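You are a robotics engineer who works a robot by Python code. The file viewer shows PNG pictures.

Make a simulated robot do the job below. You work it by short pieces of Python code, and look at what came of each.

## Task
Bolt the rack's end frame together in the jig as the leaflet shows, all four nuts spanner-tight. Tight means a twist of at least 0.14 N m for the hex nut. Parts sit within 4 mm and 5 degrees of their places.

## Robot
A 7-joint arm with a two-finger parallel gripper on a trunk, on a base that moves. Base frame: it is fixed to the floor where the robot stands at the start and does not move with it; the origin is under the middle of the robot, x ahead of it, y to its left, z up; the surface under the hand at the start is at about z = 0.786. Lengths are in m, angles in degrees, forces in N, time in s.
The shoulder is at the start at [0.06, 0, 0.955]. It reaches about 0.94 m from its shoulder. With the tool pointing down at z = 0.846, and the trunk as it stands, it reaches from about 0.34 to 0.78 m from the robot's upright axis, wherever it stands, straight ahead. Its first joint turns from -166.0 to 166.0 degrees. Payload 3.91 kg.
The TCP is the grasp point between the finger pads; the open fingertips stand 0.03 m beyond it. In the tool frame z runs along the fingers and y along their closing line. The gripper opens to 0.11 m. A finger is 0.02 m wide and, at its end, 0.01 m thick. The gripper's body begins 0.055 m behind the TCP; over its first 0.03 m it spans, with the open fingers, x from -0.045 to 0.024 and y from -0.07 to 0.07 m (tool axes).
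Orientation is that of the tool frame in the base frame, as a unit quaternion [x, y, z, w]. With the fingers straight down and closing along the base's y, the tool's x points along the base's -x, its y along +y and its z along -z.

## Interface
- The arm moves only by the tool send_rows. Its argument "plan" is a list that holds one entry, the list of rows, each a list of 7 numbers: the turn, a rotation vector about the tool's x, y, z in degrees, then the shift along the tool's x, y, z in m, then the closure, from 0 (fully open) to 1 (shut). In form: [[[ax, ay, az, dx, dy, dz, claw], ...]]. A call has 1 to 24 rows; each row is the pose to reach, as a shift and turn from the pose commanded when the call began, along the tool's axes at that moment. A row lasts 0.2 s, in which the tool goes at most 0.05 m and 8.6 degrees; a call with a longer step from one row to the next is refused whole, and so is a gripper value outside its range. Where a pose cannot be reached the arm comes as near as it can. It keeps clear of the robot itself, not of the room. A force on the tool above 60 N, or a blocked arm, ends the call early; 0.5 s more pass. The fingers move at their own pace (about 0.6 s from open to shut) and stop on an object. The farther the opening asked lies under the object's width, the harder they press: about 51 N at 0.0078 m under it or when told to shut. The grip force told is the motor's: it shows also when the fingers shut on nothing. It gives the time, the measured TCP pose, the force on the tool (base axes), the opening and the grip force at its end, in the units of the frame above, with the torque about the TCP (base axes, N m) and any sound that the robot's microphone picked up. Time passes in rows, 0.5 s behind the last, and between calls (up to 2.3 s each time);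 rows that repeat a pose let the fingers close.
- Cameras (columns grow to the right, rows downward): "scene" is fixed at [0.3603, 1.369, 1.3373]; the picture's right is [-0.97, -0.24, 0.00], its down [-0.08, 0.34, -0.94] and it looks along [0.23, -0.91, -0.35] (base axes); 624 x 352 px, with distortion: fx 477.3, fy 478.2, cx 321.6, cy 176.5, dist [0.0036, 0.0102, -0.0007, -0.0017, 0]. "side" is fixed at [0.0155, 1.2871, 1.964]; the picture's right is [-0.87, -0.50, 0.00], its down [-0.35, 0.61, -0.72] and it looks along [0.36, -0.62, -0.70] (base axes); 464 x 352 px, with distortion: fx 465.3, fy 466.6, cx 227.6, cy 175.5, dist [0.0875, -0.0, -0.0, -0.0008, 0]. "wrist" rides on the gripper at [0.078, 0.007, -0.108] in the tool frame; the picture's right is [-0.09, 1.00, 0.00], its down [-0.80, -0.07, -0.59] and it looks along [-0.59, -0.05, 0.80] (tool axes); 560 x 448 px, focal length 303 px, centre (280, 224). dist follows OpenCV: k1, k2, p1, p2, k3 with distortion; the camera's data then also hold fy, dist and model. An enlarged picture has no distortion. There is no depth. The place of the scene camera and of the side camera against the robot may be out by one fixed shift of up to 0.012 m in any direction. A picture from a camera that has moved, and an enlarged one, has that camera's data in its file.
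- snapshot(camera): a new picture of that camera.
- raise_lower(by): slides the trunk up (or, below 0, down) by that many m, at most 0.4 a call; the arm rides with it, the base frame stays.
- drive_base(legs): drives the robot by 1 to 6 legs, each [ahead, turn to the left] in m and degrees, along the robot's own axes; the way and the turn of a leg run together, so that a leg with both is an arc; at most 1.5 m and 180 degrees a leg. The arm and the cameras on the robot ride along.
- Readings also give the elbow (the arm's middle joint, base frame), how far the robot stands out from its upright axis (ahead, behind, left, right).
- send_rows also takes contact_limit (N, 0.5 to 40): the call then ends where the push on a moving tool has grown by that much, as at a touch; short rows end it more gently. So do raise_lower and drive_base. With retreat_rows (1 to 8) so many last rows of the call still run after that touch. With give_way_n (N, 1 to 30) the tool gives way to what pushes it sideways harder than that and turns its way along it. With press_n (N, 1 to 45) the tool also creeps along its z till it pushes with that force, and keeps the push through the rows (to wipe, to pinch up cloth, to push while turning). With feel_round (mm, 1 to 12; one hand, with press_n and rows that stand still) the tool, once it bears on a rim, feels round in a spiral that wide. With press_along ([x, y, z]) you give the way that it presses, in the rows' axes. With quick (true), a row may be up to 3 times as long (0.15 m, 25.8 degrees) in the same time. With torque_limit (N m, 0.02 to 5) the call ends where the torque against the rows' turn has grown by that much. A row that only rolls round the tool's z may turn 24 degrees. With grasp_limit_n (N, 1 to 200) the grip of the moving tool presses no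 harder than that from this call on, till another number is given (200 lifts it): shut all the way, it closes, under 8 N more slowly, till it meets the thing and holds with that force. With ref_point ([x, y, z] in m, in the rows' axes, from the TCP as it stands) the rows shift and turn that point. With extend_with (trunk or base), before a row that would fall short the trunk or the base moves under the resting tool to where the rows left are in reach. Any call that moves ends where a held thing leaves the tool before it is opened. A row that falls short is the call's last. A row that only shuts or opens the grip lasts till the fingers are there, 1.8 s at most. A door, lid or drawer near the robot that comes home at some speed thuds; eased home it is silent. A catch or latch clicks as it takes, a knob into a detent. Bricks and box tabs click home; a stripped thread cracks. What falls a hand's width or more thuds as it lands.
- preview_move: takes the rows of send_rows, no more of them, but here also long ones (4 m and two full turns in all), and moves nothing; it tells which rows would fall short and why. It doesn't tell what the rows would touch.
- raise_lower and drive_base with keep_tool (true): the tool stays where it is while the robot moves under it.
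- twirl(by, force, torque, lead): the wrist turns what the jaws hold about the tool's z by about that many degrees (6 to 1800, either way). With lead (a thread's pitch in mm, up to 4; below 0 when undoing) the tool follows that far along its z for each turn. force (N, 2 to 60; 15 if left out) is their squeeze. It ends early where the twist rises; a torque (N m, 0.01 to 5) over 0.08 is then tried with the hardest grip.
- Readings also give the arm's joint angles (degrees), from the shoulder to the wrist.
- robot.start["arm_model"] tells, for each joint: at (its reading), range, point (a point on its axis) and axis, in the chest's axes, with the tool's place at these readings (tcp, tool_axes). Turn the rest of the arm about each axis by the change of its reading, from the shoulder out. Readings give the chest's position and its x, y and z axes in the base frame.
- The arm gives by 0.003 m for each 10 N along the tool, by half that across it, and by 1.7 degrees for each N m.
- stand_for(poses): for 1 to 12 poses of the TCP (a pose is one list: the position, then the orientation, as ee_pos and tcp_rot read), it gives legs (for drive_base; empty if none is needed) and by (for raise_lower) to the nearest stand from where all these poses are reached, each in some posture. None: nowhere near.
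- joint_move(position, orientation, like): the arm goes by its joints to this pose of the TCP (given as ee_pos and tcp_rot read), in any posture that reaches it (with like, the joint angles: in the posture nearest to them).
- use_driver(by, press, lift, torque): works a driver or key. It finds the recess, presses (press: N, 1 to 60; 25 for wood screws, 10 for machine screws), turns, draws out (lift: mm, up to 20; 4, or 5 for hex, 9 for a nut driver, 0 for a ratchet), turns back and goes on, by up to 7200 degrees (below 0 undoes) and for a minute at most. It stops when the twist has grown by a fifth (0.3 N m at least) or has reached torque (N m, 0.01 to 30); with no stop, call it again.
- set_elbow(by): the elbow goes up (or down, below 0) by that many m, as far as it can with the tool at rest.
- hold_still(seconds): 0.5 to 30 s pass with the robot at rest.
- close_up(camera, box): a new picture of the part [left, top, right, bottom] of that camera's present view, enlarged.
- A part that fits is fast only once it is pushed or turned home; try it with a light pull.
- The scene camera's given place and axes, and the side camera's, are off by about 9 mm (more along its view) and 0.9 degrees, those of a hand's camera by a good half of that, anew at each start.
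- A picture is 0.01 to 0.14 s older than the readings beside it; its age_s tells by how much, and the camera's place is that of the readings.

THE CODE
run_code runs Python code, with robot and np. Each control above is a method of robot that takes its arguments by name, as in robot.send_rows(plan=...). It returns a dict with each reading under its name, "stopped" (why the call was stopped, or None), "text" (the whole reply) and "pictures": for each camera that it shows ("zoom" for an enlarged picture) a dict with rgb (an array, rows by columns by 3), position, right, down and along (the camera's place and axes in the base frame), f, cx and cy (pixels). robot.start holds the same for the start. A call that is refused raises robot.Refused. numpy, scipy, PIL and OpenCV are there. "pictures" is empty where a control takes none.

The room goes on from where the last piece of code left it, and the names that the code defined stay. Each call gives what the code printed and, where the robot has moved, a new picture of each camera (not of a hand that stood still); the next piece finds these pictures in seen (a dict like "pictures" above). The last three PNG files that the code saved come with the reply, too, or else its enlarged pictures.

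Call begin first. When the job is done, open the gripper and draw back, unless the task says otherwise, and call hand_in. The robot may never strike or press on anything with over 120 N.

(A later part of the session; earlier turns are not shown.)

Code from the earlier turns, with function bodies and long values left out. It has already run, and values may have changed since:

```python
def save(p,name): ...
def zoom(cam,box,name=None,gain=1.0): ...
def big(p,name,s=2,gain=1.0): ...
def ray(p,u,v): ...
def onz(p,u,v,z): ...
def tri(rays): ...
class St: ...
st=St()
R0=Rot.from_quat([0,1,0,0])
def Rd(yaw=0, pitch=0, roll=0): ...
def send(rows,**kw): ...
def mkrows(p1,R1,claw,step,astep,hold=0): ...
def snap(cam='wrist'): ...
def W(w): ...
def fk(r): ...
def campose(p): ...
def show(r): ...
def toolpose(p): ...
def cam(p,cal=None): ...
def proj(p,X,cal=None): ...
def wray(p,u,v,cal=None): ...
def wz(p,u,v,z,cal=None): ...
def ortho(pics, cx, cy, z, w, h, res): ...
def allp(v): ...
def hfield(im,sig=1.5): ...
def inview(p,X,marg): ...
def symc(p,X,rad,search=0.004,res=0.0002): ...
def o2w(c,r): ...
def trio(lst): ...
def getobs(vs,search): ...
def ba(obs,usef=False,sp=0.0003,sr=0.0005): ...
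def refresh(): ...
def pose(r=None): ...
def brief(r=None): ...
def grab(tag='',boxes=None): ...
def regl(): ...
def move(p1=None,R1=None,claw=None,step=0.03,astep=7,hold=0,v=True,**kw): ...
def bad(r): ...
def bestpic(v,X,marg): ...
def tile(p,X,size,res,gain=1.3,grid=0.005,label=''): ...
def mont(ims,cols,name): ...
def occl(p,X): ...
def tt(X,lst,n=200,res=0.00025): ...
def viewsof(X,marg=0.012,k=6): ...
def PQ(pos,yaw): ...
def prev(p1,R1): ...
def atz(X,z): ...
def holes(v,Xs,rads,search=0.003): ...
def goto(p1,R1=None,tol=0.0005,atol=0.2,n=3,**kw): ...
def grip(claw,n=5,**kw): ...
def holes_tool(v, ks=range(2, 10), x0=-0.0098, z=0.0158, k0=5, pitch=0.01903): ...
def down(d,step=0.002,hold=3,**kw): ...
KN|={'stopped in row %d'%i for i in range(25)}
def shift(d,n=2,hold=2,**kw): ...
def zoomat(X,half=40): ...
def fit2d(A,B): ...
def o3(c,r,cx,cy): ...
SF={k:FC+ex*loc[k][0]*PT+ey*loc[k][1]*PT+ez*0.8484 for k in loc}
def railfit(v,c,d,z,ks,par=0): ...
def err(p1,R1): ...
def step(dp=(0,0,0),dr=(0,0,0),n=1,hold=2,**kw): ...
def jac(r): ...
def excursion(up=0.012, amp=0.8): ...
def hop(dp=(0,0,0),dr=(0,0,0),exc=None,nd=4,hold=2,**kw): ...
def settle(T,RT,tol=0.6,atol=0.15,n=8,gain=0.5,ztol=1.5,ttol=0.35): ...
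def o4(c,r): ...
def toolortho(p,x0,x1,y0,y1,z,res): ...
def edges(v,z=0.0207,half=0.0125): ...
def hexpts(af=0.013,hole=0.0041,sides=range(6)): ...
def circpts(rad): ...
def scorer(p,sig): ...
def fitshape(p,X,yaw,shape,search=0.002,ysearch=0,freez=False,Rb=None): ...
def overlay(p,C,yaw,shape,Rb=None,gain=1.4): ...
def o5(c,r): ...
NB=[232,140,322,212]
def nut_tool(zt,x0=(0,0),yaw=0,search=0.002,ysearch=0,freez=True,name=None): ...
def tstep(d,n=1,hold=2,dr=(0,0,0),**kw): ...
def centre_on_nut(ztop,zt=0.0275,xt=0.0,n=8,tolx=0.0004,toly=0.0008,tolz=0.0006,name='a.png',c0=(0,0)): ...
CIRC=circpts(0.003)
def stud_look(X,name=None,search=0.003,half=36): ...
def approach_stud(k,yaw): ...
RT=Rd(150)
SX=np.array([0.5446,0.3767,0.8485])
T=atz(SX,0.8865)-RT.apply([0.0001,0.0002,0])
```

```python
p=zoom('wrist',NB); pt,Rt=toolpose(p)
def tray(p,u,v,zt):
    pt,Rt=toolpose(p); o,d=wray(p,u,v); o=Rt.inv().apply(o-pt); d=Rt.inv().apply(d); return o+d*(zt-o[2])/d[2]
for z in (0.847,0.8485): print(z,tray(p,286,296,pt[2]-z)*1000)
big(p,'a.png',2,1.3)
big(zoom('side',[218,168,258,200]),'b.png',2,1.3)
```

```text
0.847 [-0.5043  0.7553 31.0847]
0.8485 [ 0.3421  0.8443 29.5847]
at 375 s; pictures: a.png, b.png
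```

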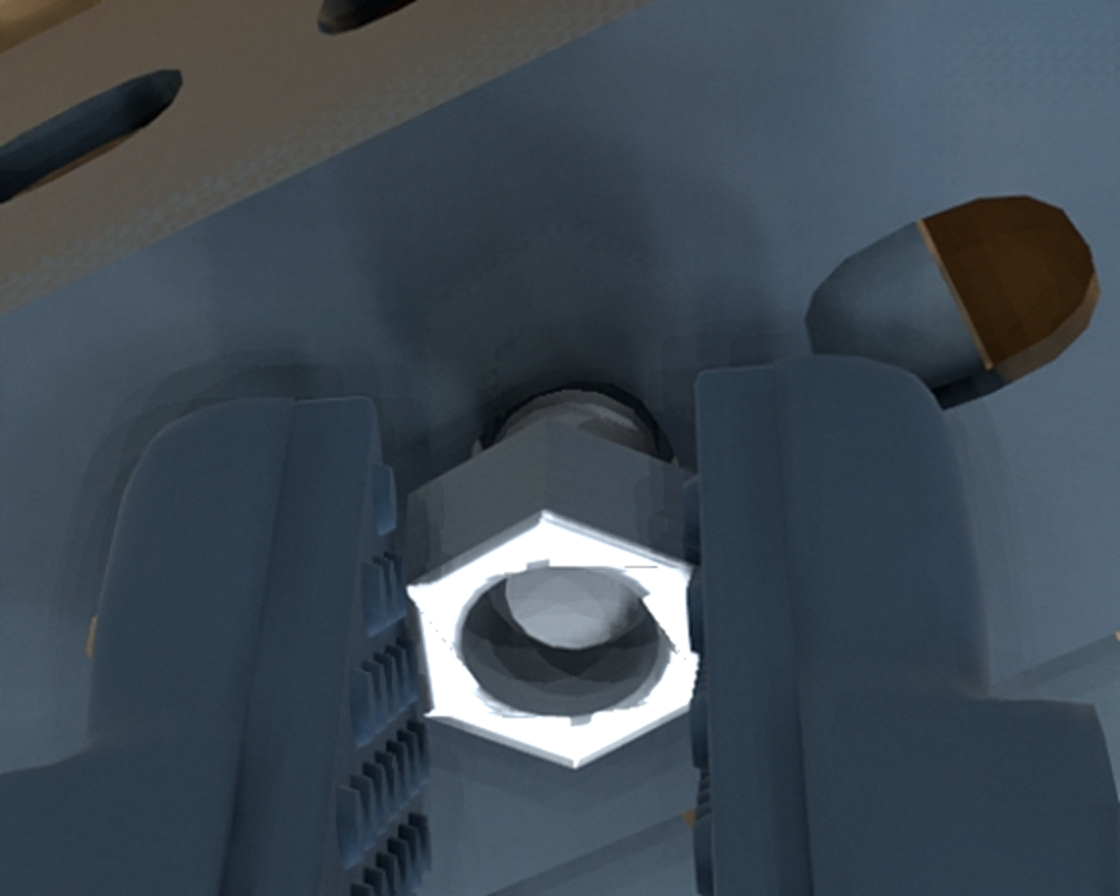

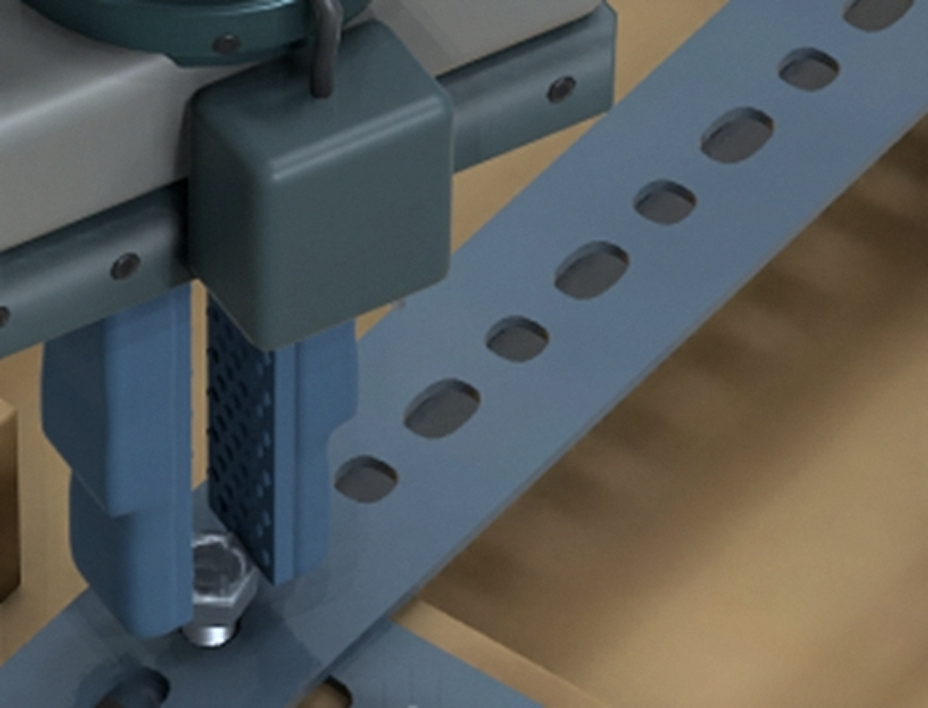

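```python
r=grip(W(0.016),5)
p=zoom('wrist',NB); big(p,'a.png',1,1.3)
big(zoom('scene',[335,213,375,240]),'c.png',2,1.7)
```

```text
t 376.0 p [0.5442 0.378  0.8779] rpy [  0.08   0.01 149.9 ] F [0.4, -0.9, -0.1] T [-0.03, 0.03, 0.0] w 0.0159 g 0.1 stop None {'mean force': [0.24, -0.06, -0.09]}
at 376 s; pictures: scene, wrist, side, a.png, c.png
```

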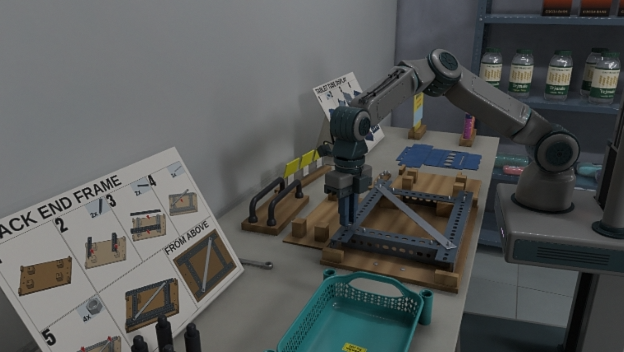

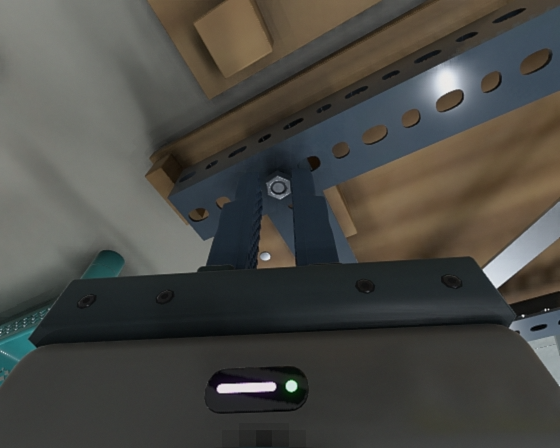

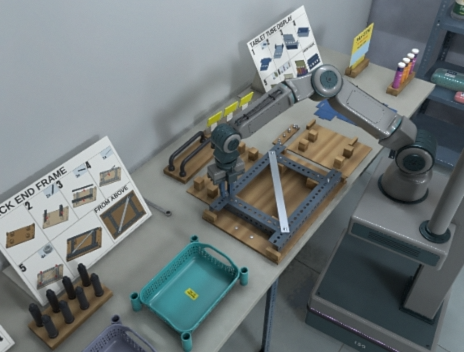

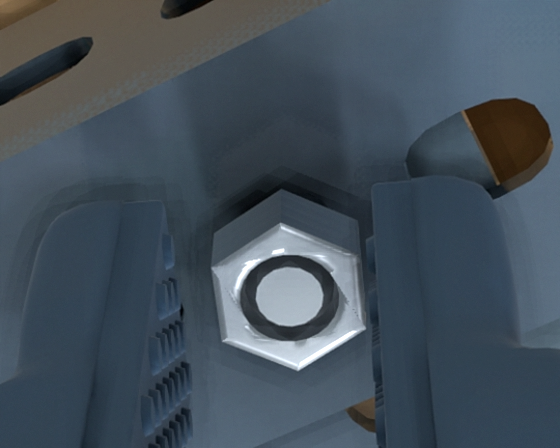

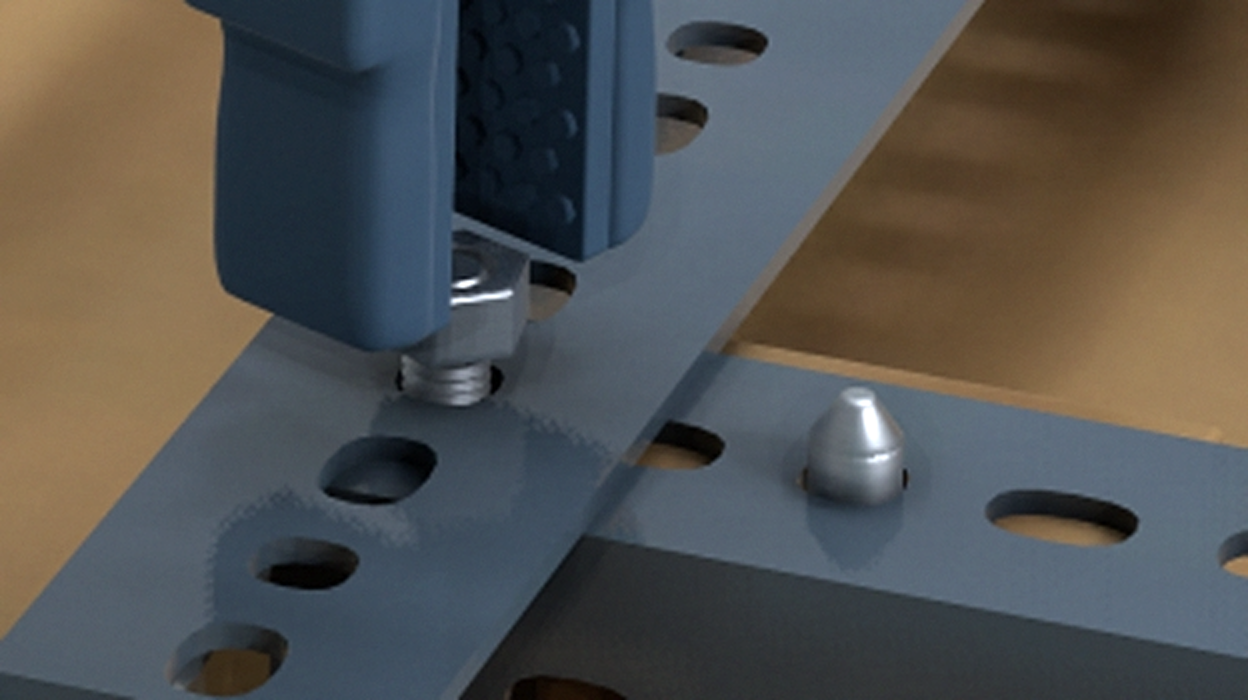

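```python
r=grip(W(0.021),3)
c,C,y,p=nut_tool(0.0295,ysearch=6,name='a.png')
c=centre_on_nut(0.8485,zt=0.0275,tolx=0.0005,toly=0.0005,tolz=0.0007); brief()
```

```text
t 377.0 p [0.5456 0.3776 0.8783] rpy [  0.05   0.12 149.8 ] F [0.1, -0.1, -0.9] T [0.0, 0.02, 0.0] w 0.0213 g 0.1 stop None {'mean force': [-0.13, 0.16, 0.14]}
nut in tool [ 1.76  0.61 27.5 ] turn 0.8 score 0.69 world [0.5469 0.3761 0.8508]
nut in tool [ 0.47  0.5  29.83] turn 1.4 score 0.64 world [0.5458 0.3768 0.8485]
nut in tool [ 0.66  0.7  28.44] turn 0.7 score 0.64 world [0.5436 0.3774 0.8485]
nut in tool [-0.19  0.24 28.25] turn 1.0 score 0.64 world [0.5447 0.3766 0.8485]
nut in tool [-0.25  0.37 27.3 ] turn 0.8 score 0.63 world [0.544  0.3757 0.8485]
t 379.4 p [0.5444 0.376  0.8758] rpy [  0.04   0.07 149.85] F [0.6, 0.3, -1.1] T [0.01, -0.01, -0.02] w 0.0213 g 0.0 stop None {'mean force': [0.22, 0.2, 0.24]}
at 379 s; pictures: scene, wrist, side, a.png
```

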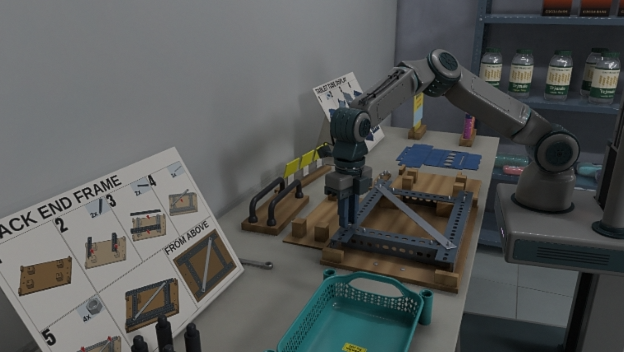

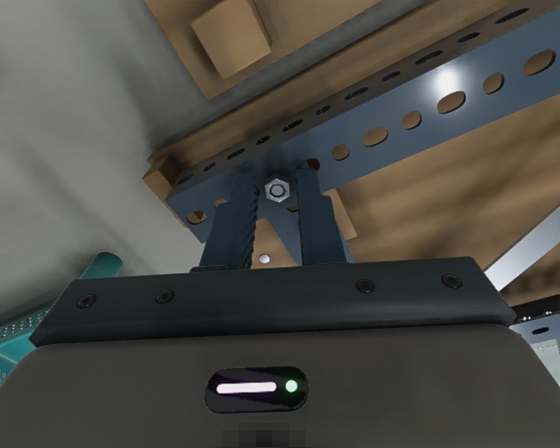

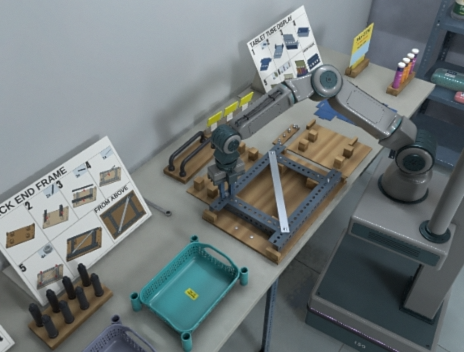

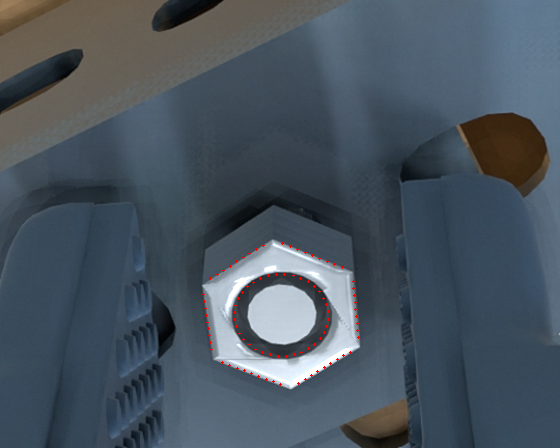

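```python
send([[0,0,0,0,0,0,st.claw]],grasp_limit_n=200)
def twirl(**kw):
    r=robot.twirl(**kw); st.r=r; st.claw=W(r['gripper_width']); print(r['text'].split('time_s')[0]); brief(); print(r['joint angles']); return r
r=twirl(by=720,force=15,lead=1.25); print(r['text'])
save(zoom('wrist',NB),'a.png')
big(zoom('scene',[335,213,375,240]),'c.png',2,1.7)
```

```text
t 415.7 p [0.5445 0.3777 0.8727] rpy [ -0.75   0.26 -30.06] F [0.7, -0.7, 0.4] T [0.03, -0.01, 0.04] w 0.0215 g 0.1 stop None {'mean force': [-0.09, -0.11, 0.29], 'fingers rolled': 720.0, 'strokes': 5}
[-35.7, 43.5, 3.9, 73.9, -3.1, 63.5, 70.2]
time_s: 415.7
ee_pos: [0.5454, 0.3777, 0.8722]
tcp_rot: [0.26, 0.966, -0.005, -0.004]
ft_force: [0.7, -0.7, 0.4]
mean force: [-0.09, -0.11, 0.29]
ft_torque: [0.03, -0.01, 0.04]
gripper_width: 0.0215
grip_force: 0.1
joint angles: [-35.7, 43.5, 3.9, 73.9, -3.1, 63.5, 70.2]
elbow: [0.2922, 0.1727, 1.2062]
trunk travel left (down, up): [-0.401, 0.209]
robot x, y, heading: [-0.0038, -0.0009, 0.3]
stands out: [0.603, 0.25, 0.448, 0.258]
chest position: [-0.0008, -0.0, 0.9562]
chest axes: [[1.0, 0.0, -0.0001], [0.0, 1.0, -0.0002], [0.0001, 0.0002, 1.0]]
fingers rolled: 720.0
strokes: 5
at 416 s; pictures: scene, wrist, side, a.png, c.png
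```

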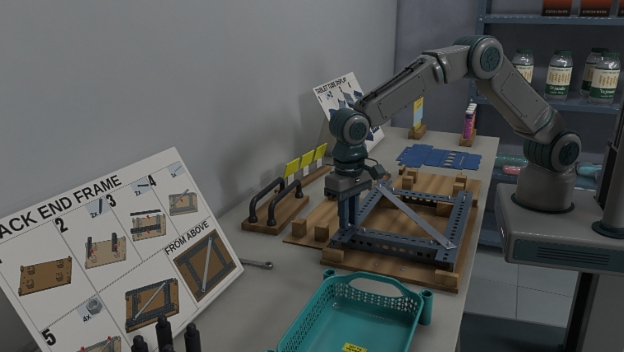

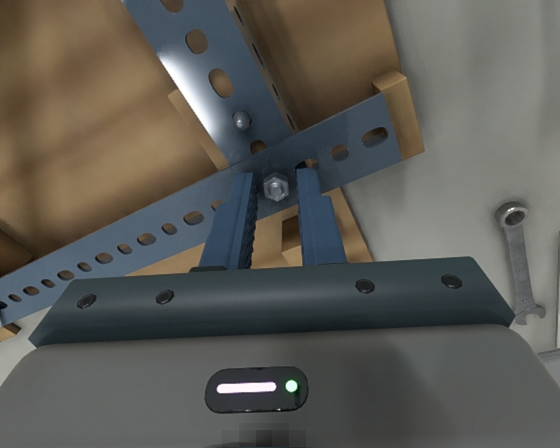

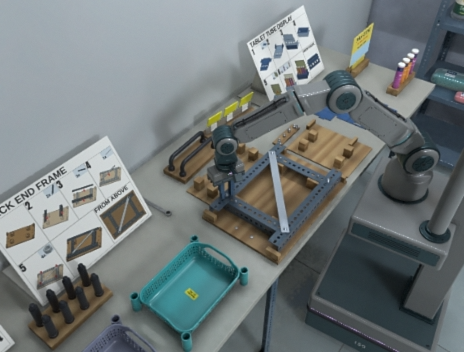

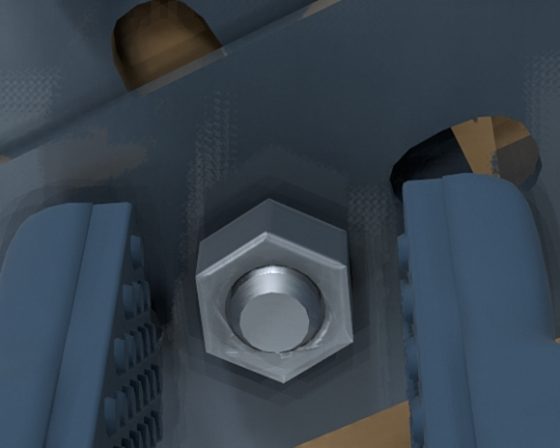

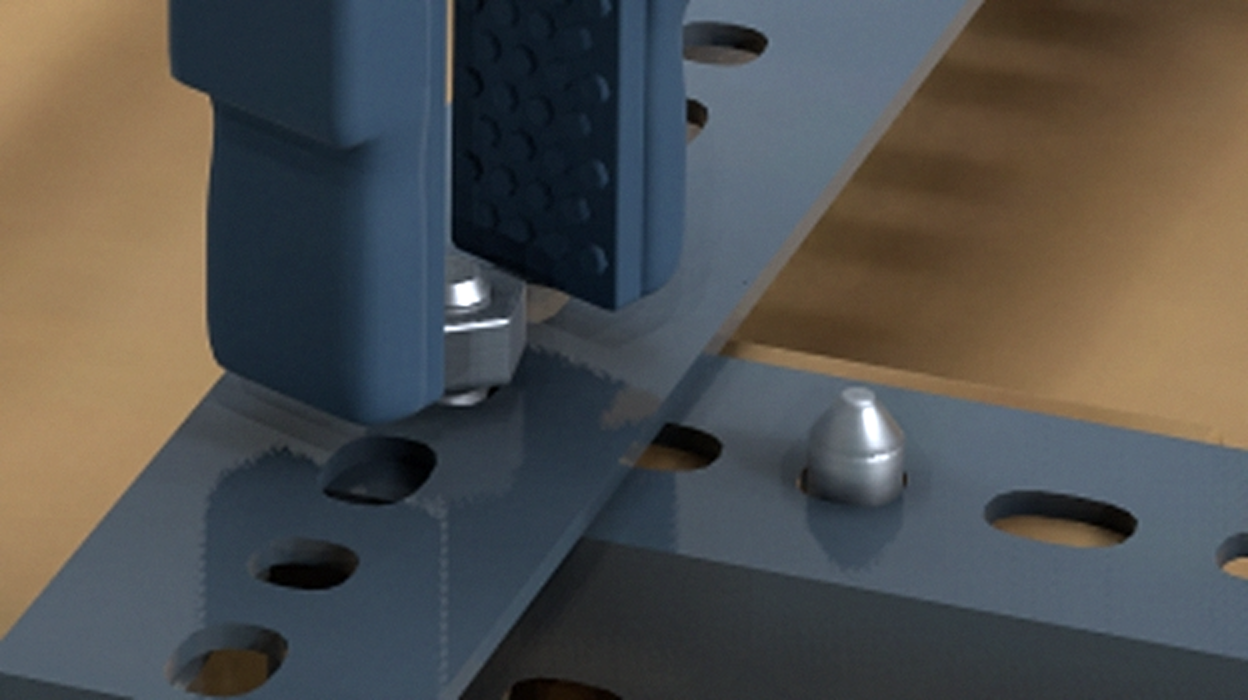

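```python
def level():
    p,R=pose(); z=R.apply([0,0,1.]); a=np.degrees(np.cross(z,[0,0,-1.]))
    if np.linalg.norm(a)>0.4:
        tstep([0,0,0],dr=R.inv().apply(a)*0.8,ref_point=[0,0,0.03]); brief()
level()
c=centre_on_nut(0.846,zt=0.0277,tolx=0.0006,toly=0.0005,tolz=0.0006); brief()
r=twirl(by=1800,force=15,lead=1.25,torque=0.22); print(r['text'])
save(zoom('wrist',NB),'a.png')
big(zoom('scene',[335,213,375,240]),'c.png',2,1.7)
```

```text
t 416.4 p [0.5433 0.3764 0.8728] rpy [ -0.29  -0.3  -30.13] F [-0.5, -0.6, -0.1] T [0.0, 0.05, -0.01] w 0.0215 g 0.0 stop None {'mean force': [-0.26, -0.03, -0.39]}
nut in tool [-0.16  0.4  26.85] turn 0.6 score 0.66 world [0.5437 0.3764 0.846 ]
nut in tool [ 0.96 -0.67 27.39] turn 0.6 score 0.67 world [0.5431 0.3766 0.846 ]
nut in tool [ 0.4  -0.11 27.72] turn 0.5 score 0.67 world [0.5423 0.378  0.846 ]
t 418.0 p [0.5426 0.3781 0.8737] rpy [ -0.21  -0.36 -30.27] F [-1.1, 1.1, 0.4] T [-0.01, 0.03, 0.01] w 0.0215 g 0.1 stop None {'mean force': [-0.06, -0.39, 0.25]}

t 483.7 p [0.5437 0.3784 0.87  ] rpy [  -0.34   -0.48 -141.4 ] F [-0.8, 0.0, 0.5] T [0.01, 0.04, -0.01] w 0.0214 g 0.1 stop None {'mean force': [0.38, -0.46, 0.34], 'fingers rolled': 1190.0, 'strokes': 8}
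[-53.9, 46.4, -27.8, 74.1, 22.3, 65.3, 165.5]
time_s: 483.7
ee_pos: [0.5445, 0.3805, 0.8713]
tcp_rot: [0.944, 0.33, -0.006, -0.002]
ft_force: [-0.8, 0.0, 0.5]
mean force: [0.38, -0.46, 0.34]
ft_torque: [0.01, 0.04, -0.01]
gripper_width: 0.0214
grip_force: 0.1
joint angles: [-53.9, 46.4, -27.8, 74.1, 22.3, 65.3, 165.5]
elbow: [0.2496, 0.2322, 1.1957]
trunk travel left (down, up): [-0.401, 0.209]
robot x, y, heading: [-0.0038, -0.0009, 0.3]
stands out: [0.637, 0.25, 0.445, 0.258]
chest position: [-0.0008, 0.0001, 0.9562]
chest axes: [[1.0, 0.0, -0.0001], [0.0, 1.0, -0.0003], [0.0001, 0.0003, 1.0]]
fingers rolled: 1190.0
strokes: 8
at 484 s; pictures: scene, wrist, side, a.png, c.png
```

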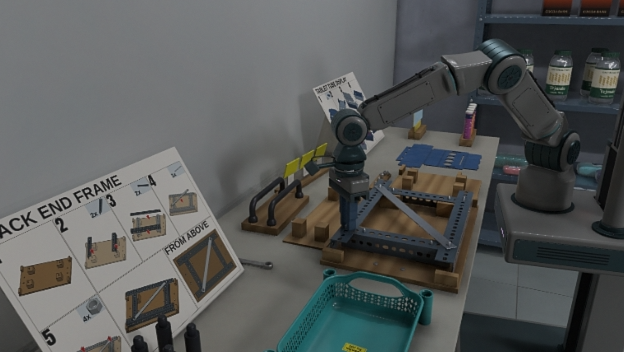

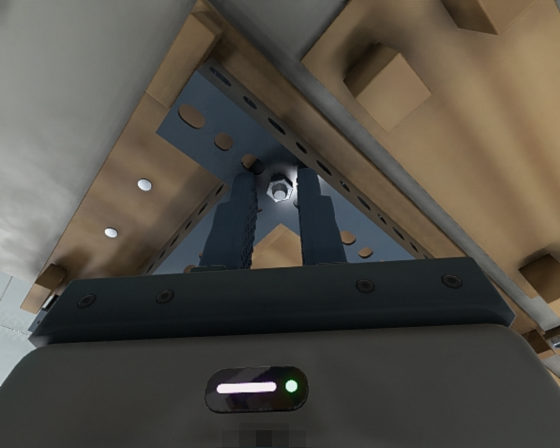

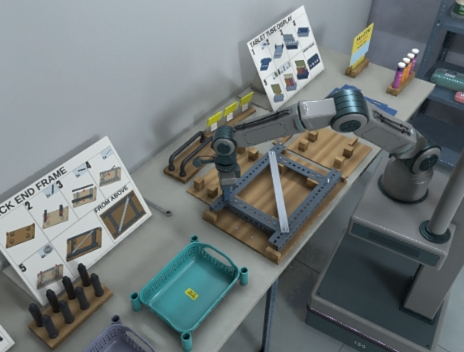

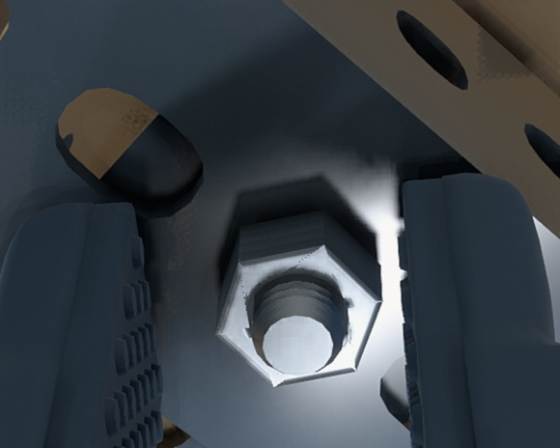

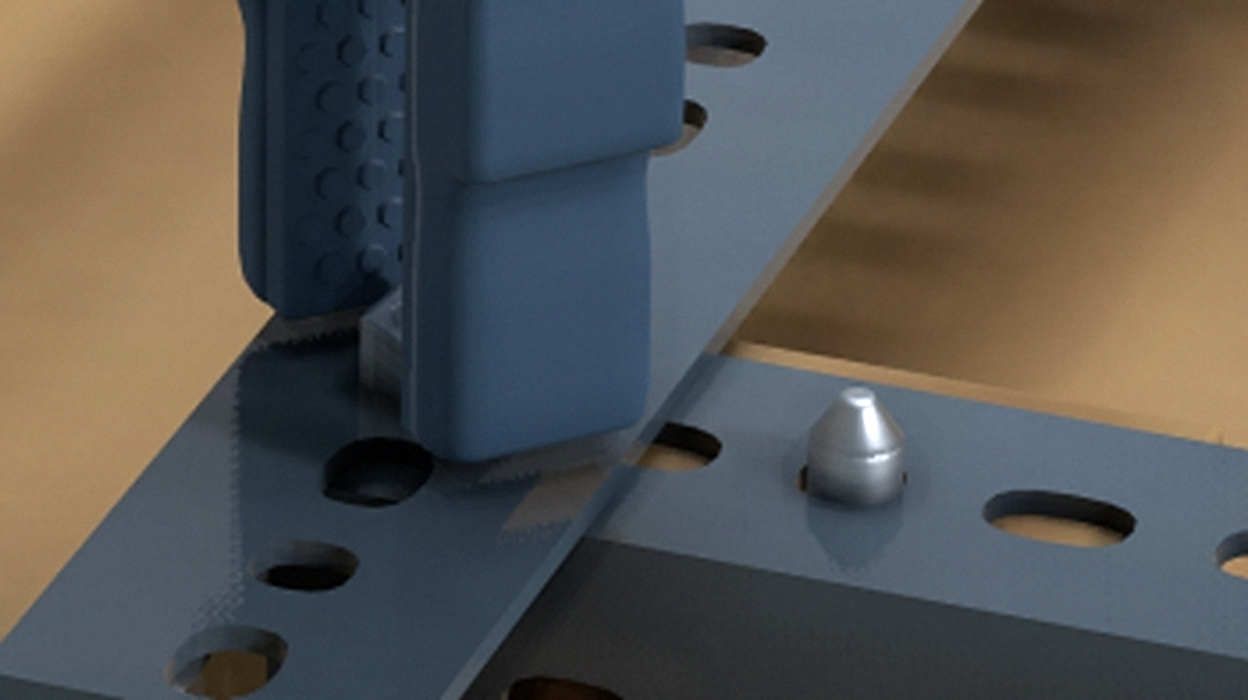

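```python
def roll(a,stepa=15,hold=2,**kw):
    n=int(np.ceil(abs(a)/stepa)); r=tstep([0,0,0],n=n,hold=hold,dr=[0,0,a],**kw); return r
c,C,y,p=nut_tool(0.028,yaw=0,ysearch=30,freez=False,name='a.png')
print(y)
```

```text
nut in tool [-0.91  1.93 28.  ] turn -21.6 score 0.55 world [0.5439 0.3763 0.842 ]
-21.581084225852138
at 484 s; pictures: a.png
```

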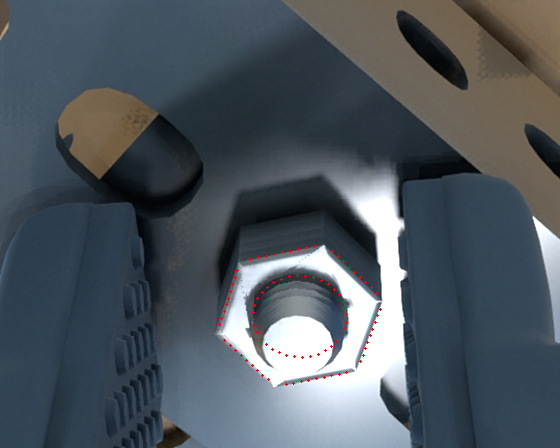

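```python
grip(W(0.026),2)
tstep([-0.0009,0.0017,-0.003],n=2)
roll(21.6-180); brief(); level()
c=centre_on_nut(0.842,zt=0.028,tolx=0.0006,toly=0.0005,tolz=0.0006); brief(); print(st.r['joint angles'])
big(zoom('scene',[335,213,375,240]),'c.png',2,1.7)
```

```text
t 484.2 p [0.5441 0.3784 0.8725] rpy [  -0.46   -0.54 -141.43] F [-0.5, -0.7, -0.1] T [-0.02, 0.02, -0.01] w 0.0264 g 0.1 stop None {'mean force': [-0.31, 0.02, -0.2]}
t 487.8 p [0.5454 0.3764 0.8733] rpy [ 0.13  0.71 17.26] F [0.4, -0.7, -0.2] T [-0.03, 0.0, -0.02] w 0.0264 g 0.2 stop None {'mean force': [-0.06, 0.02, 0.22]}
t 488.5 p [0.5457 0.3764 0.8729] rpy [ 0.05  0.25 17.24] F [-0.6, 0.6, 0.2] T [0.02, -0.01, 0.0] w 0.0264 g 0.1 stop None {'mean force': [0.24, 0.02, 0.23]}
nut in tool [ 0.28  0.18 30.95] turn -0.7 score 0.6 world [0.5452 0.3764 0.842 ]
nut in tool [-0.39 -0.   29.66] turn -0.6 score 0.6 world [0.5454 0.377  0.842 ]
nut in tool [-0.26 -0.16 29.46] turn -0.5 score 0.6 world [0.5455 0.3769 0.842 ]
nut in tool [-0.27 -0.14 29.46] turn -0.7 score 0.6 world [0.5455 0.3769 0.842 ]
nut in tool [ 0.19  0.64 27.42] turn -0.6 score 0.6 world [0.5437 0.3769 0.842 ]
nut in tool [ 0.08 -0.59 29.06] turn -0.4 score 0.59 world [0.5457 0.3765 0.842 ]
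nut in tool [ 0.37 -0.72 27.34] turn -0.7 score 0.6 world [0.5448 0.3763 0.842 ]
nut in tool [ 0.24  0.62 26.97] turn -0.7 score 0.6 world [0.5443 0.3772 0.842 ]
t 494.9 p [0.5448 0.3768 0.869 ] rpy [ 0.06  0.31 17.2 ] F [1.2, -0.3, 1.1] T [0.03, 0.01, -0.01] w 0.0264 g 0.0 stop None {'mean force': [0.33, -0.2, 0.24]}
[-33.5, 43.4, 7.2, 74.9, -5.5, 62.2, 24.2]
at 495 s; pictures: scene, wrist, side, a.png, c.png
```

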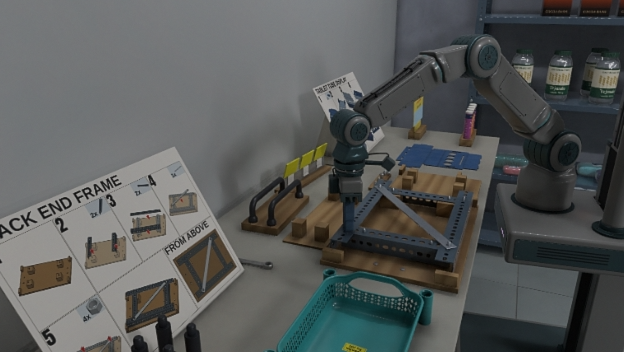

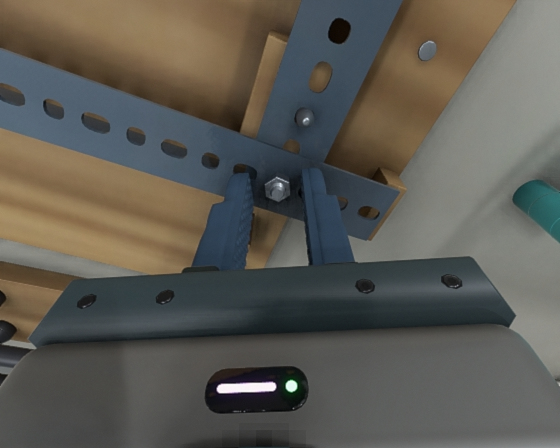

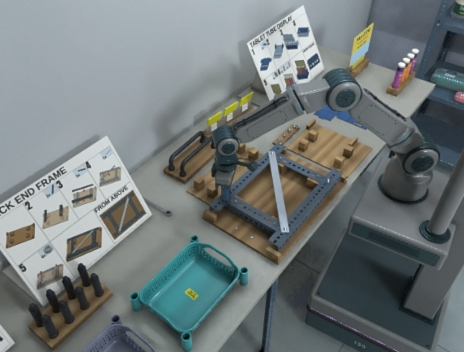

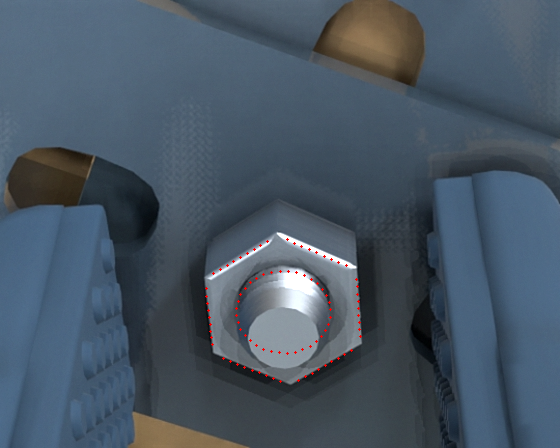

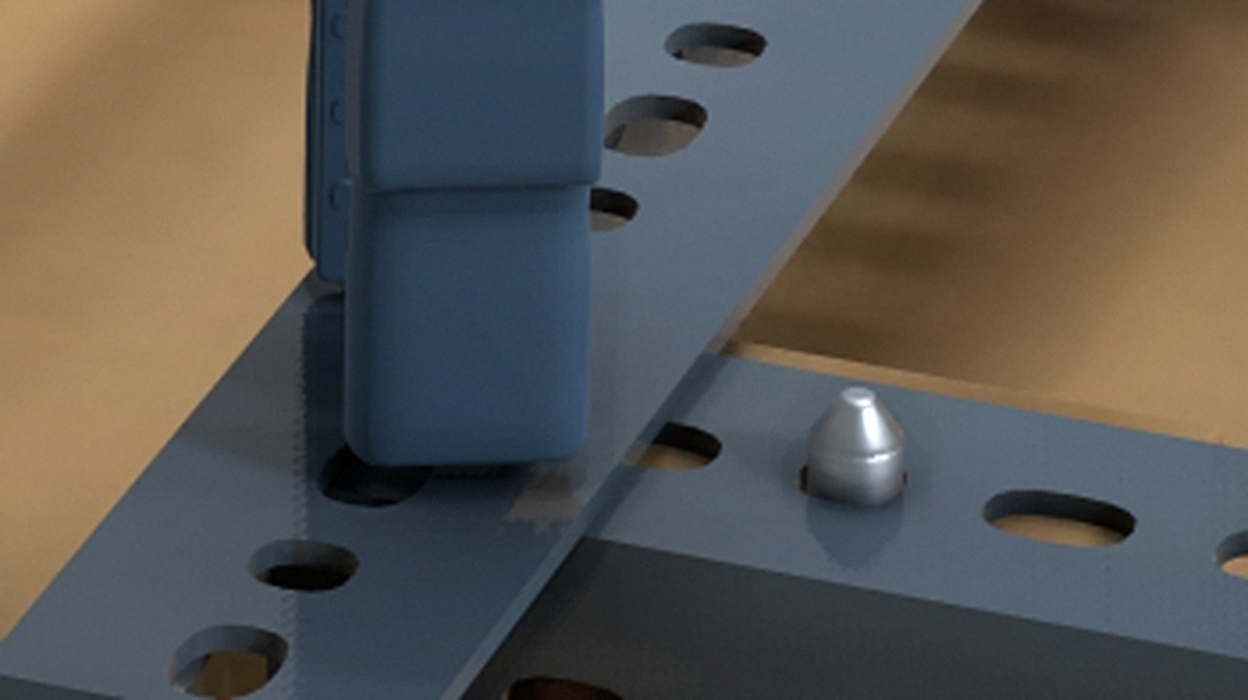

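```python
def tz(n=3):
    rs=[robot.hold_still(seconds=0.5) for i in range(n)]; st.r=rs[-1]
    return np.mean([r['ft_torque'] for r in rs],0),np.mean([r['mean force'] for r in rs],0)
def yawnow(): return (pose()[1]*R0.inv()).as_euler('xyz',degrees=True)[2]
t0,f0=tz(); print('open',t0,f0)
grip(1.0,5,grasp_limit_n=200); print('shut',*tz())
for i in range(8):
    r=roll(3,stepa=1.5,hold=1); t,f=tz(2); print(i,round(yawnow(),1),t,f,r['gripper_width'],r['stopped'],{k:v for k,v in r.items() if k not in KN})
    if t[2]-t0[2]>0.21: break
c,C,y,p=nut_tool(0.0275,yaw=0,ysearch=18,freez=False,name='a.png')
```

```text
open [-0.0033  0.0067 -0.0033] [ 0.09   -0.0933  0.21  ]
t 497.8 p [0.5448 0.377  0.8693] rpy [ 0.06  0.33 17.16] F [-0.4, 0.3, 1.2] T [0.02, -0.02, -0.02] w 0.0119 g 50.9 stop None {'mean force': [-0.35, 0.22, 0.13]}
shut [ 0.0133 -0.0133 -0.0033] [-0.6233  0.1267  0.11  ]
0 14.3 [-0.03  0.02  0.09] [0.305 0.065 0.655] 0.0119 None {}
1 11.5 [-0.005 -0.01   0.135] [ 0.095 -0.67   0.58 ] 0.0119 None {}
2 8.3 [-0.01   0.01   0.125] [-0.035 -1.015  0.73 ] 0.0119 None {}
3 5.5 [-0.005  0.015  0.1  ] [-0.48 -1.06 -0.17] 0.0119 None {}
4 2.3 [-0.015  0.03   0.1  ] [-2.93  -1.93   0.205] 0.0119 None {}
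5 -0.7 [0.015 0.015 0.135] [-3.41 -2.78  0.01] 0.0119 None {}
6 -3.7 [-0.03  -0.005  0.15 ] [-0.605 -1.045  0.2  ] 0.0119 None {}
7 -6.5 [-0.015  0.035  0.14 ] [-3.13  -2.56  -0.145] 0.0119 None {}
nut in tool [ 0.32 -0.   27.5 ] turn -0.1 score 0.51 world [0.5436 0.3767 0.8418]
at 513 s; pictures: scene, wrist, side, a.png
```

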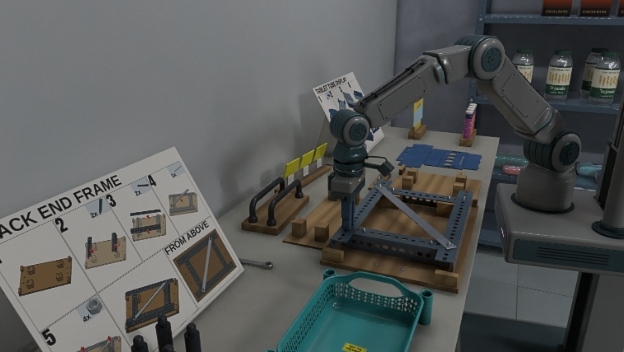

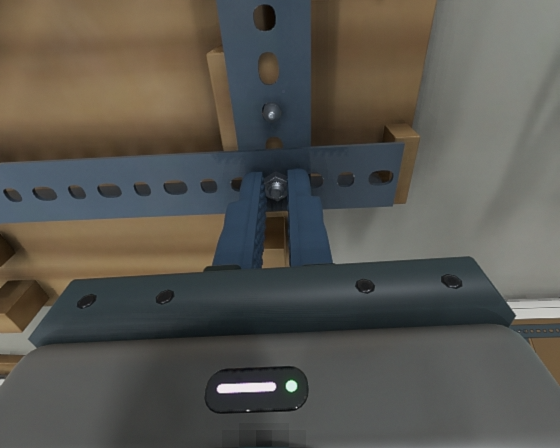

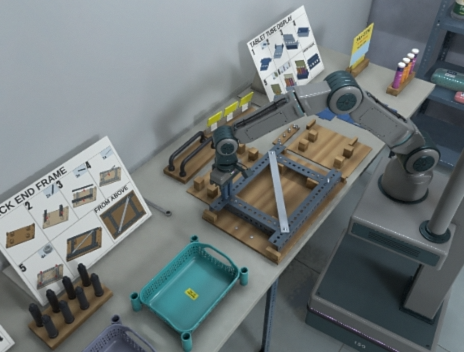

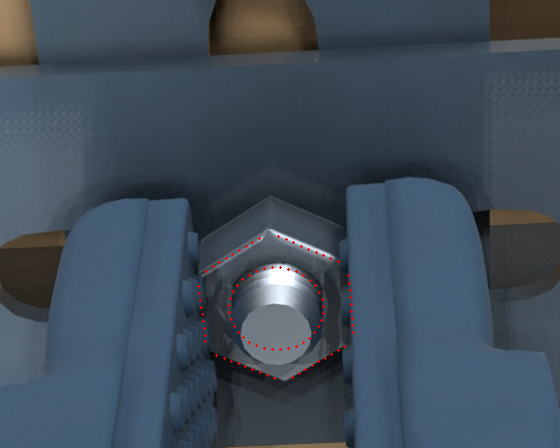

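```python
def tighten(goal=0.205,da=6,n=12):
    for i in range(n):
        r=roll(da,stepa=2,hold=1); t,f=tz(3); print(i,round(yawnow(),1),t,f,r['gripper_width'],r['stopped'],{k:v for k,v in r.items() if k not in KN})
        if t[2]>goal or bad(r) or r['gripper_width']>0.0132: break
    return t
tighten()
print(tz(8))
c,C,y,p=nut_tool(0.0275,yaw=0,ysearch=18,freez=False,name='a.png')
```

```text
0 -12.9 [ 0.0267 -0.0267  0.1467] [-1.4533 -0.55   -0.17  ] 0.0119 None {}
1 -18.7 [ 0.     -0.0033  0.1333] [-0.8333 -1.51   -0.08  ] 0.0119 None {}
2 -24.7 [-0.02    0.01    0.1333] [-1.57   -1.2367 -2.62  ] 0.0119 None {}
3 -30.7 [-0.0067  0.      0.17  ] [-0.7967 -1.3233  0.0167] 0.0119 None {}
4 -36.6 [ 0.02   -0.0267  0.1733] [-1.0033 -0.7433 -0.02  ] 0.0119 None {}
5 -42.6 [-0.01  0.01  0.18] [-0.6    -1.1267 -0.0867] 0.0119 None {}
6 -48.8 [-0.0567  0.0367  0.17  ] [-2.61   -2.31   -0.1667] 0.0119 None {}
7 -54.6 [-0.0233 -0.08    0.1933] [-1.2733 -1.45   -0.13  ] 0.012 None {}
8 -60.5 [-0.01    0.05    0.2067] [-0.7133 -0.98   -0.0567] 0.012 None {}
(array([-0.0138,  0.0237,  0.1363]), array([-0.565 , -1.015 ,  0.0862]))
nut in tool [ 0.67  0.04 27.5 ] turn 0.8 score 0.5 world [0.5435 0.3779 0.8428]
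at 540 s; pictures: scene, wrist, side, a.png
```

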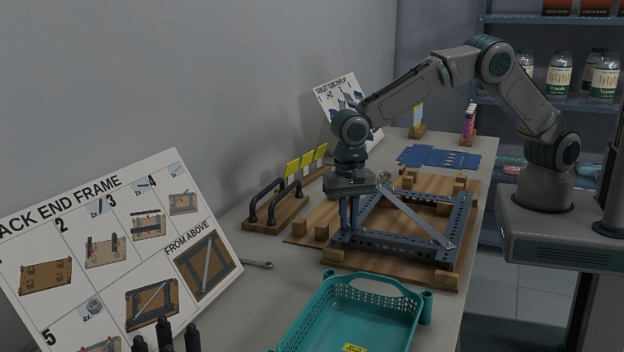

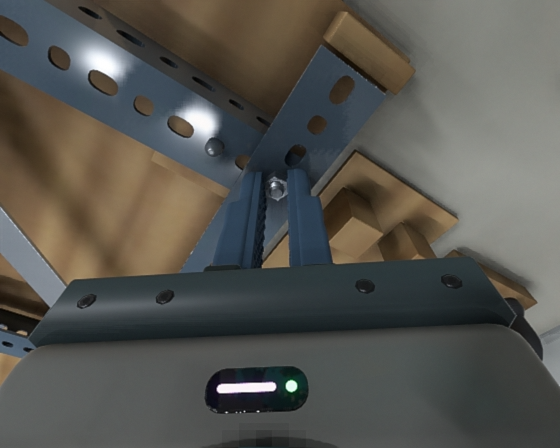

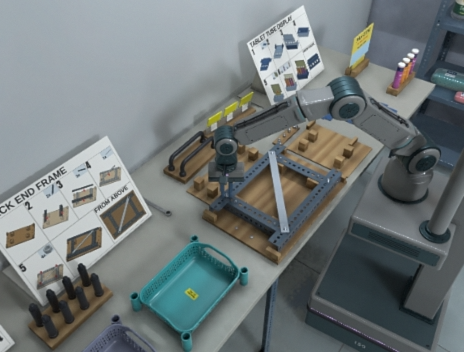

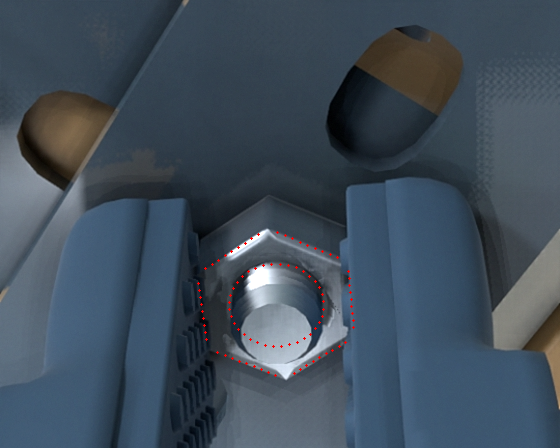

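```python
r=roll(12,stepa=2,hold=0); print(r['ft_torque'],tz(2),r['gripper_width'],{k:v for k,v in r.items() if k not in KN})
grip(W(0.024),3)
tstep([0,0,-0.05],n=5,hold=1); brief()
big(zoom('scene',[335,213,375,240]),'c.png',1,1.7)
N3=np.array([0.5255,-0.0847,0.8088]); RT=Rd(-22.7)
move([0.53,0.15,0.94],RT,claw=W(0.022))
move(atz(N3,0.92),RT); move(atz(N3,0.847),RT,step=0.008,hold=2,contact_limit=3); print(st.r['joint angles'])
c=centre_on_nut(0.8088,zt=0.0272); brief()
```

```text
[-0.03, 0.04, 0.48] (array([-0.09 ,  0.055,  0.31 ]), array([-2.715, -2.47 ,  0.105])) 0.0123 {}
t 543.9 p [0.545  0.3764 0.8698] rpy [ -0.05   0.01 -72.95] F [-0.1, 0.2, 0.2] T [-0.01, -0.01, -0.01] w 0.0241 g 0.1 stop None {'mean force': [0.0, -0.25, -0.08]}
t 545.2 p [0.5454 0.3755 0.9205] rpy [ -0.11  -0.01 -72.99] F [0.4, -0.2, 0.7] T [0.03, -0.01, -0.04] w 0.0241 g 0.1 stop None 
t 547.5 p [0.5302 0.1505 0.9375] rpy [  0.2    0.12 -22.62] F [-0.1, -0.1, 0.4] T [0.04, -0.01, -0.01] w 0.0223 g 0.0 stop None 
t 549.5 p [ 0.5251 -0.0853  0.9207] rpy [  0.03  -0.2  -22.56] F [-0.1, 0.5, 0.5] T [-0.02, 0.01, 0.02] w 0.0223 g 0.1 stop None 
t 553.0 p [ 0.5233 -0.0846  0.8484] rpy [ -0.04  -0.17 -22.63] F [0.5, 0.5, 0.3] T [0.01, -0.01, 0.01] w 0.0223 g 0.1 stop None {'mean force': [-0.06, 0.23, -0.07]}
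[1.1, 26.6, -11.4, 110.0, 7.2, 43.8, 6.3]
nut in tool [-0.82  0.41 39.64] turn -0.2 score 0.69 world [ 0.5243 -0.0846  0.8088]
nut in tool [ 1.06 -0.36 25.94] turn -0.1 score 0.66 world [ 0.5244 -0.0847  0.8088]
nut in tool [ 0.37  0.21 26.74] turn -0.2 score 0.66 world [ 0.5244 -0.0844  0.8088]
t 555.6 p [ 0.5246 -0.0847  0.8355] rpy [  0.03  -0.11 -22.74] F [0.6, 0.4, -0.9] T [0.05, -0.01, 0.04] w 0.0223 g 0.0 stop None {'mean force': [-0.11, 0.12, 0.31]}
at 556 s; pictures: scene, wrist, side, c.png, a.png
```

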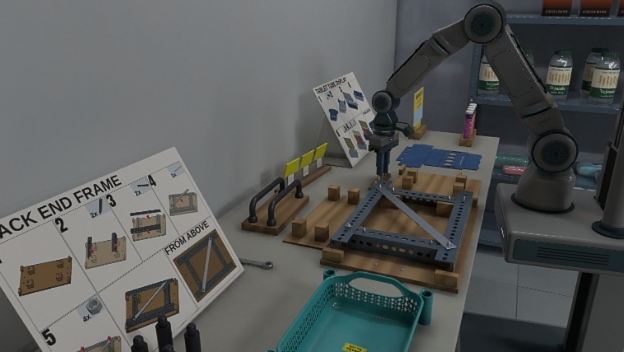

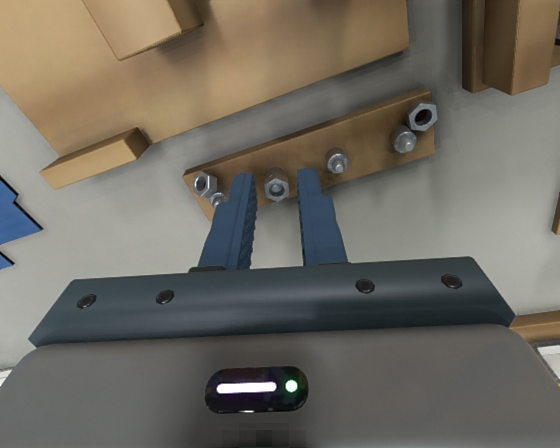

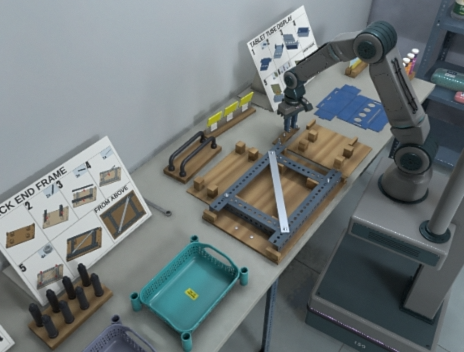

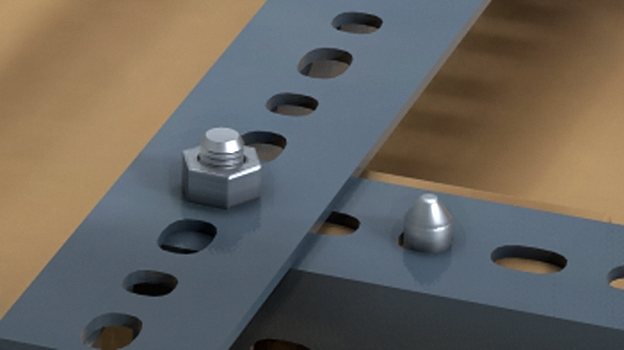

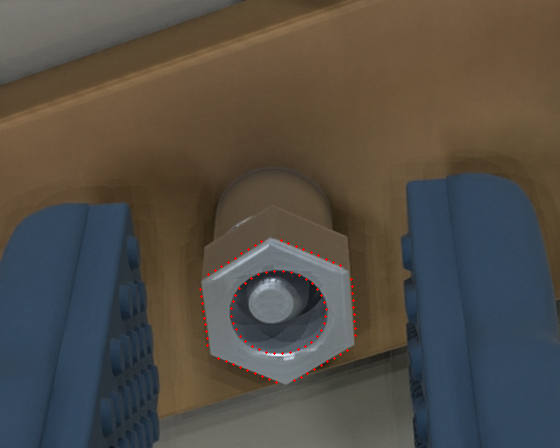

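```python
r=grip(1.0,7,grasp_limit_n=25)
tstep([0,0,-0.012],n=6,hold=1)
tstep([0,0,-0.07],n=5,hold=2); brief()
cn,C,y,p=nut_tool(0.0268,freez=False,name='b.png')
move([0.40,0.08,0.93],Rd(30),step=0.025)
def approach_stud(k,yaw,offs=(0.05,0.012)):
    X=atz(SF[k],0.8485); RT=Rd(yaw); rays=[];ims=[];Cs=[]
    for o,z in zip(offs,(0.90,0.893)):
        r=move(atz(X-RT.apply([o,0,0]),z),RT,step=0.015,hold=3)
        C,ry,im=stud_look(X); rays.append(ry); ims.append(im); Cs.append(C)
    print(tri(rays),st.r['joint angles']); mont(ims,2,'a.png'); return np.mean(Cs,0)
move(atz(SF['NR']+[0.02,0.05,0],0.93),Rd(90),step=0.025)
SX=approach_stud('NR',90)
```

```text
t 557.8 p [ 0.5248 -0.0845  0.8353] rpy [  0.02  -0.11 -22.74] F [0.1, 0.2, 0.5] T [-0.03, -0.01, 0.0] w 0.0002 g 0.0 stop None {'mean force': [0.1, -0.05, 0.13]}
t 560.8 p [ 0.5236 -0.0852  0.9193] rpy [ -0.06  -0.15 -22.73] F [-0.3, -0.1, -1.2] T [0.02, -0.02, 0.02] w 0.0002 g 0.1 stop None {'mean force': [-0.13, 0.27, 0.36]}
nut in tool [-1.96  1.3  26.8 ] turn 0.4 score 0.15 world [ 0.526  -0.0848  0.8925]
t 563.1 p [0.4032 0.0825 0.9305] rpy [-0.14  0.13 29.98] F [0.0, 0.2, 0.5] T [-0.04, 0.02, 0.0] w 0.0002 g 0.0 stop None 
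t 565.3 p [0.2984 0.1942 0.9299] rpy [-0.09 -0.01 90.19] F [-0.5, -0.1, 0.1] T [-0.01, -0.01, -0.06] w 0.0002 g 0.1 stop None 
t 566.6 p [0.2837 0.1954 0.9009] rpy [ 0.29  0.06 89.38] F [0.6, -0.6, -0.3] T [0.01, -0.02, 0.0] w 0.0002 g 0.0 stop None {'mean force': [0.21, -0.36, 0.26]}
stud [0.2826 0.145  0.8485] in tool [50.36  0.28 52.44] 0.73
t 567.9 p [0.28   0.1544 0.893 ] rpy [-0.1  -0.18 90.43] F [-0.7, -0.2, 0.7] T [-0.02, -0.01, 0.01] w 0.0002 g 0.0 stop None {'mean force': [-0.14, -0.12, -0.13]}
stud [0.2818 0.144  0.8485] in tool [10.55 -1.64 44.43] 0.55
(array([0.2824, 0.1458, 0.8445]), [0.0003595007475805852, 0.00035950074758058723]) [-21.9, -4.4, 12.8, 143.3, 1.5, 40.8, -56.9]
at 568 s; pictures: scene, wrist, side, b.png, a.png
```

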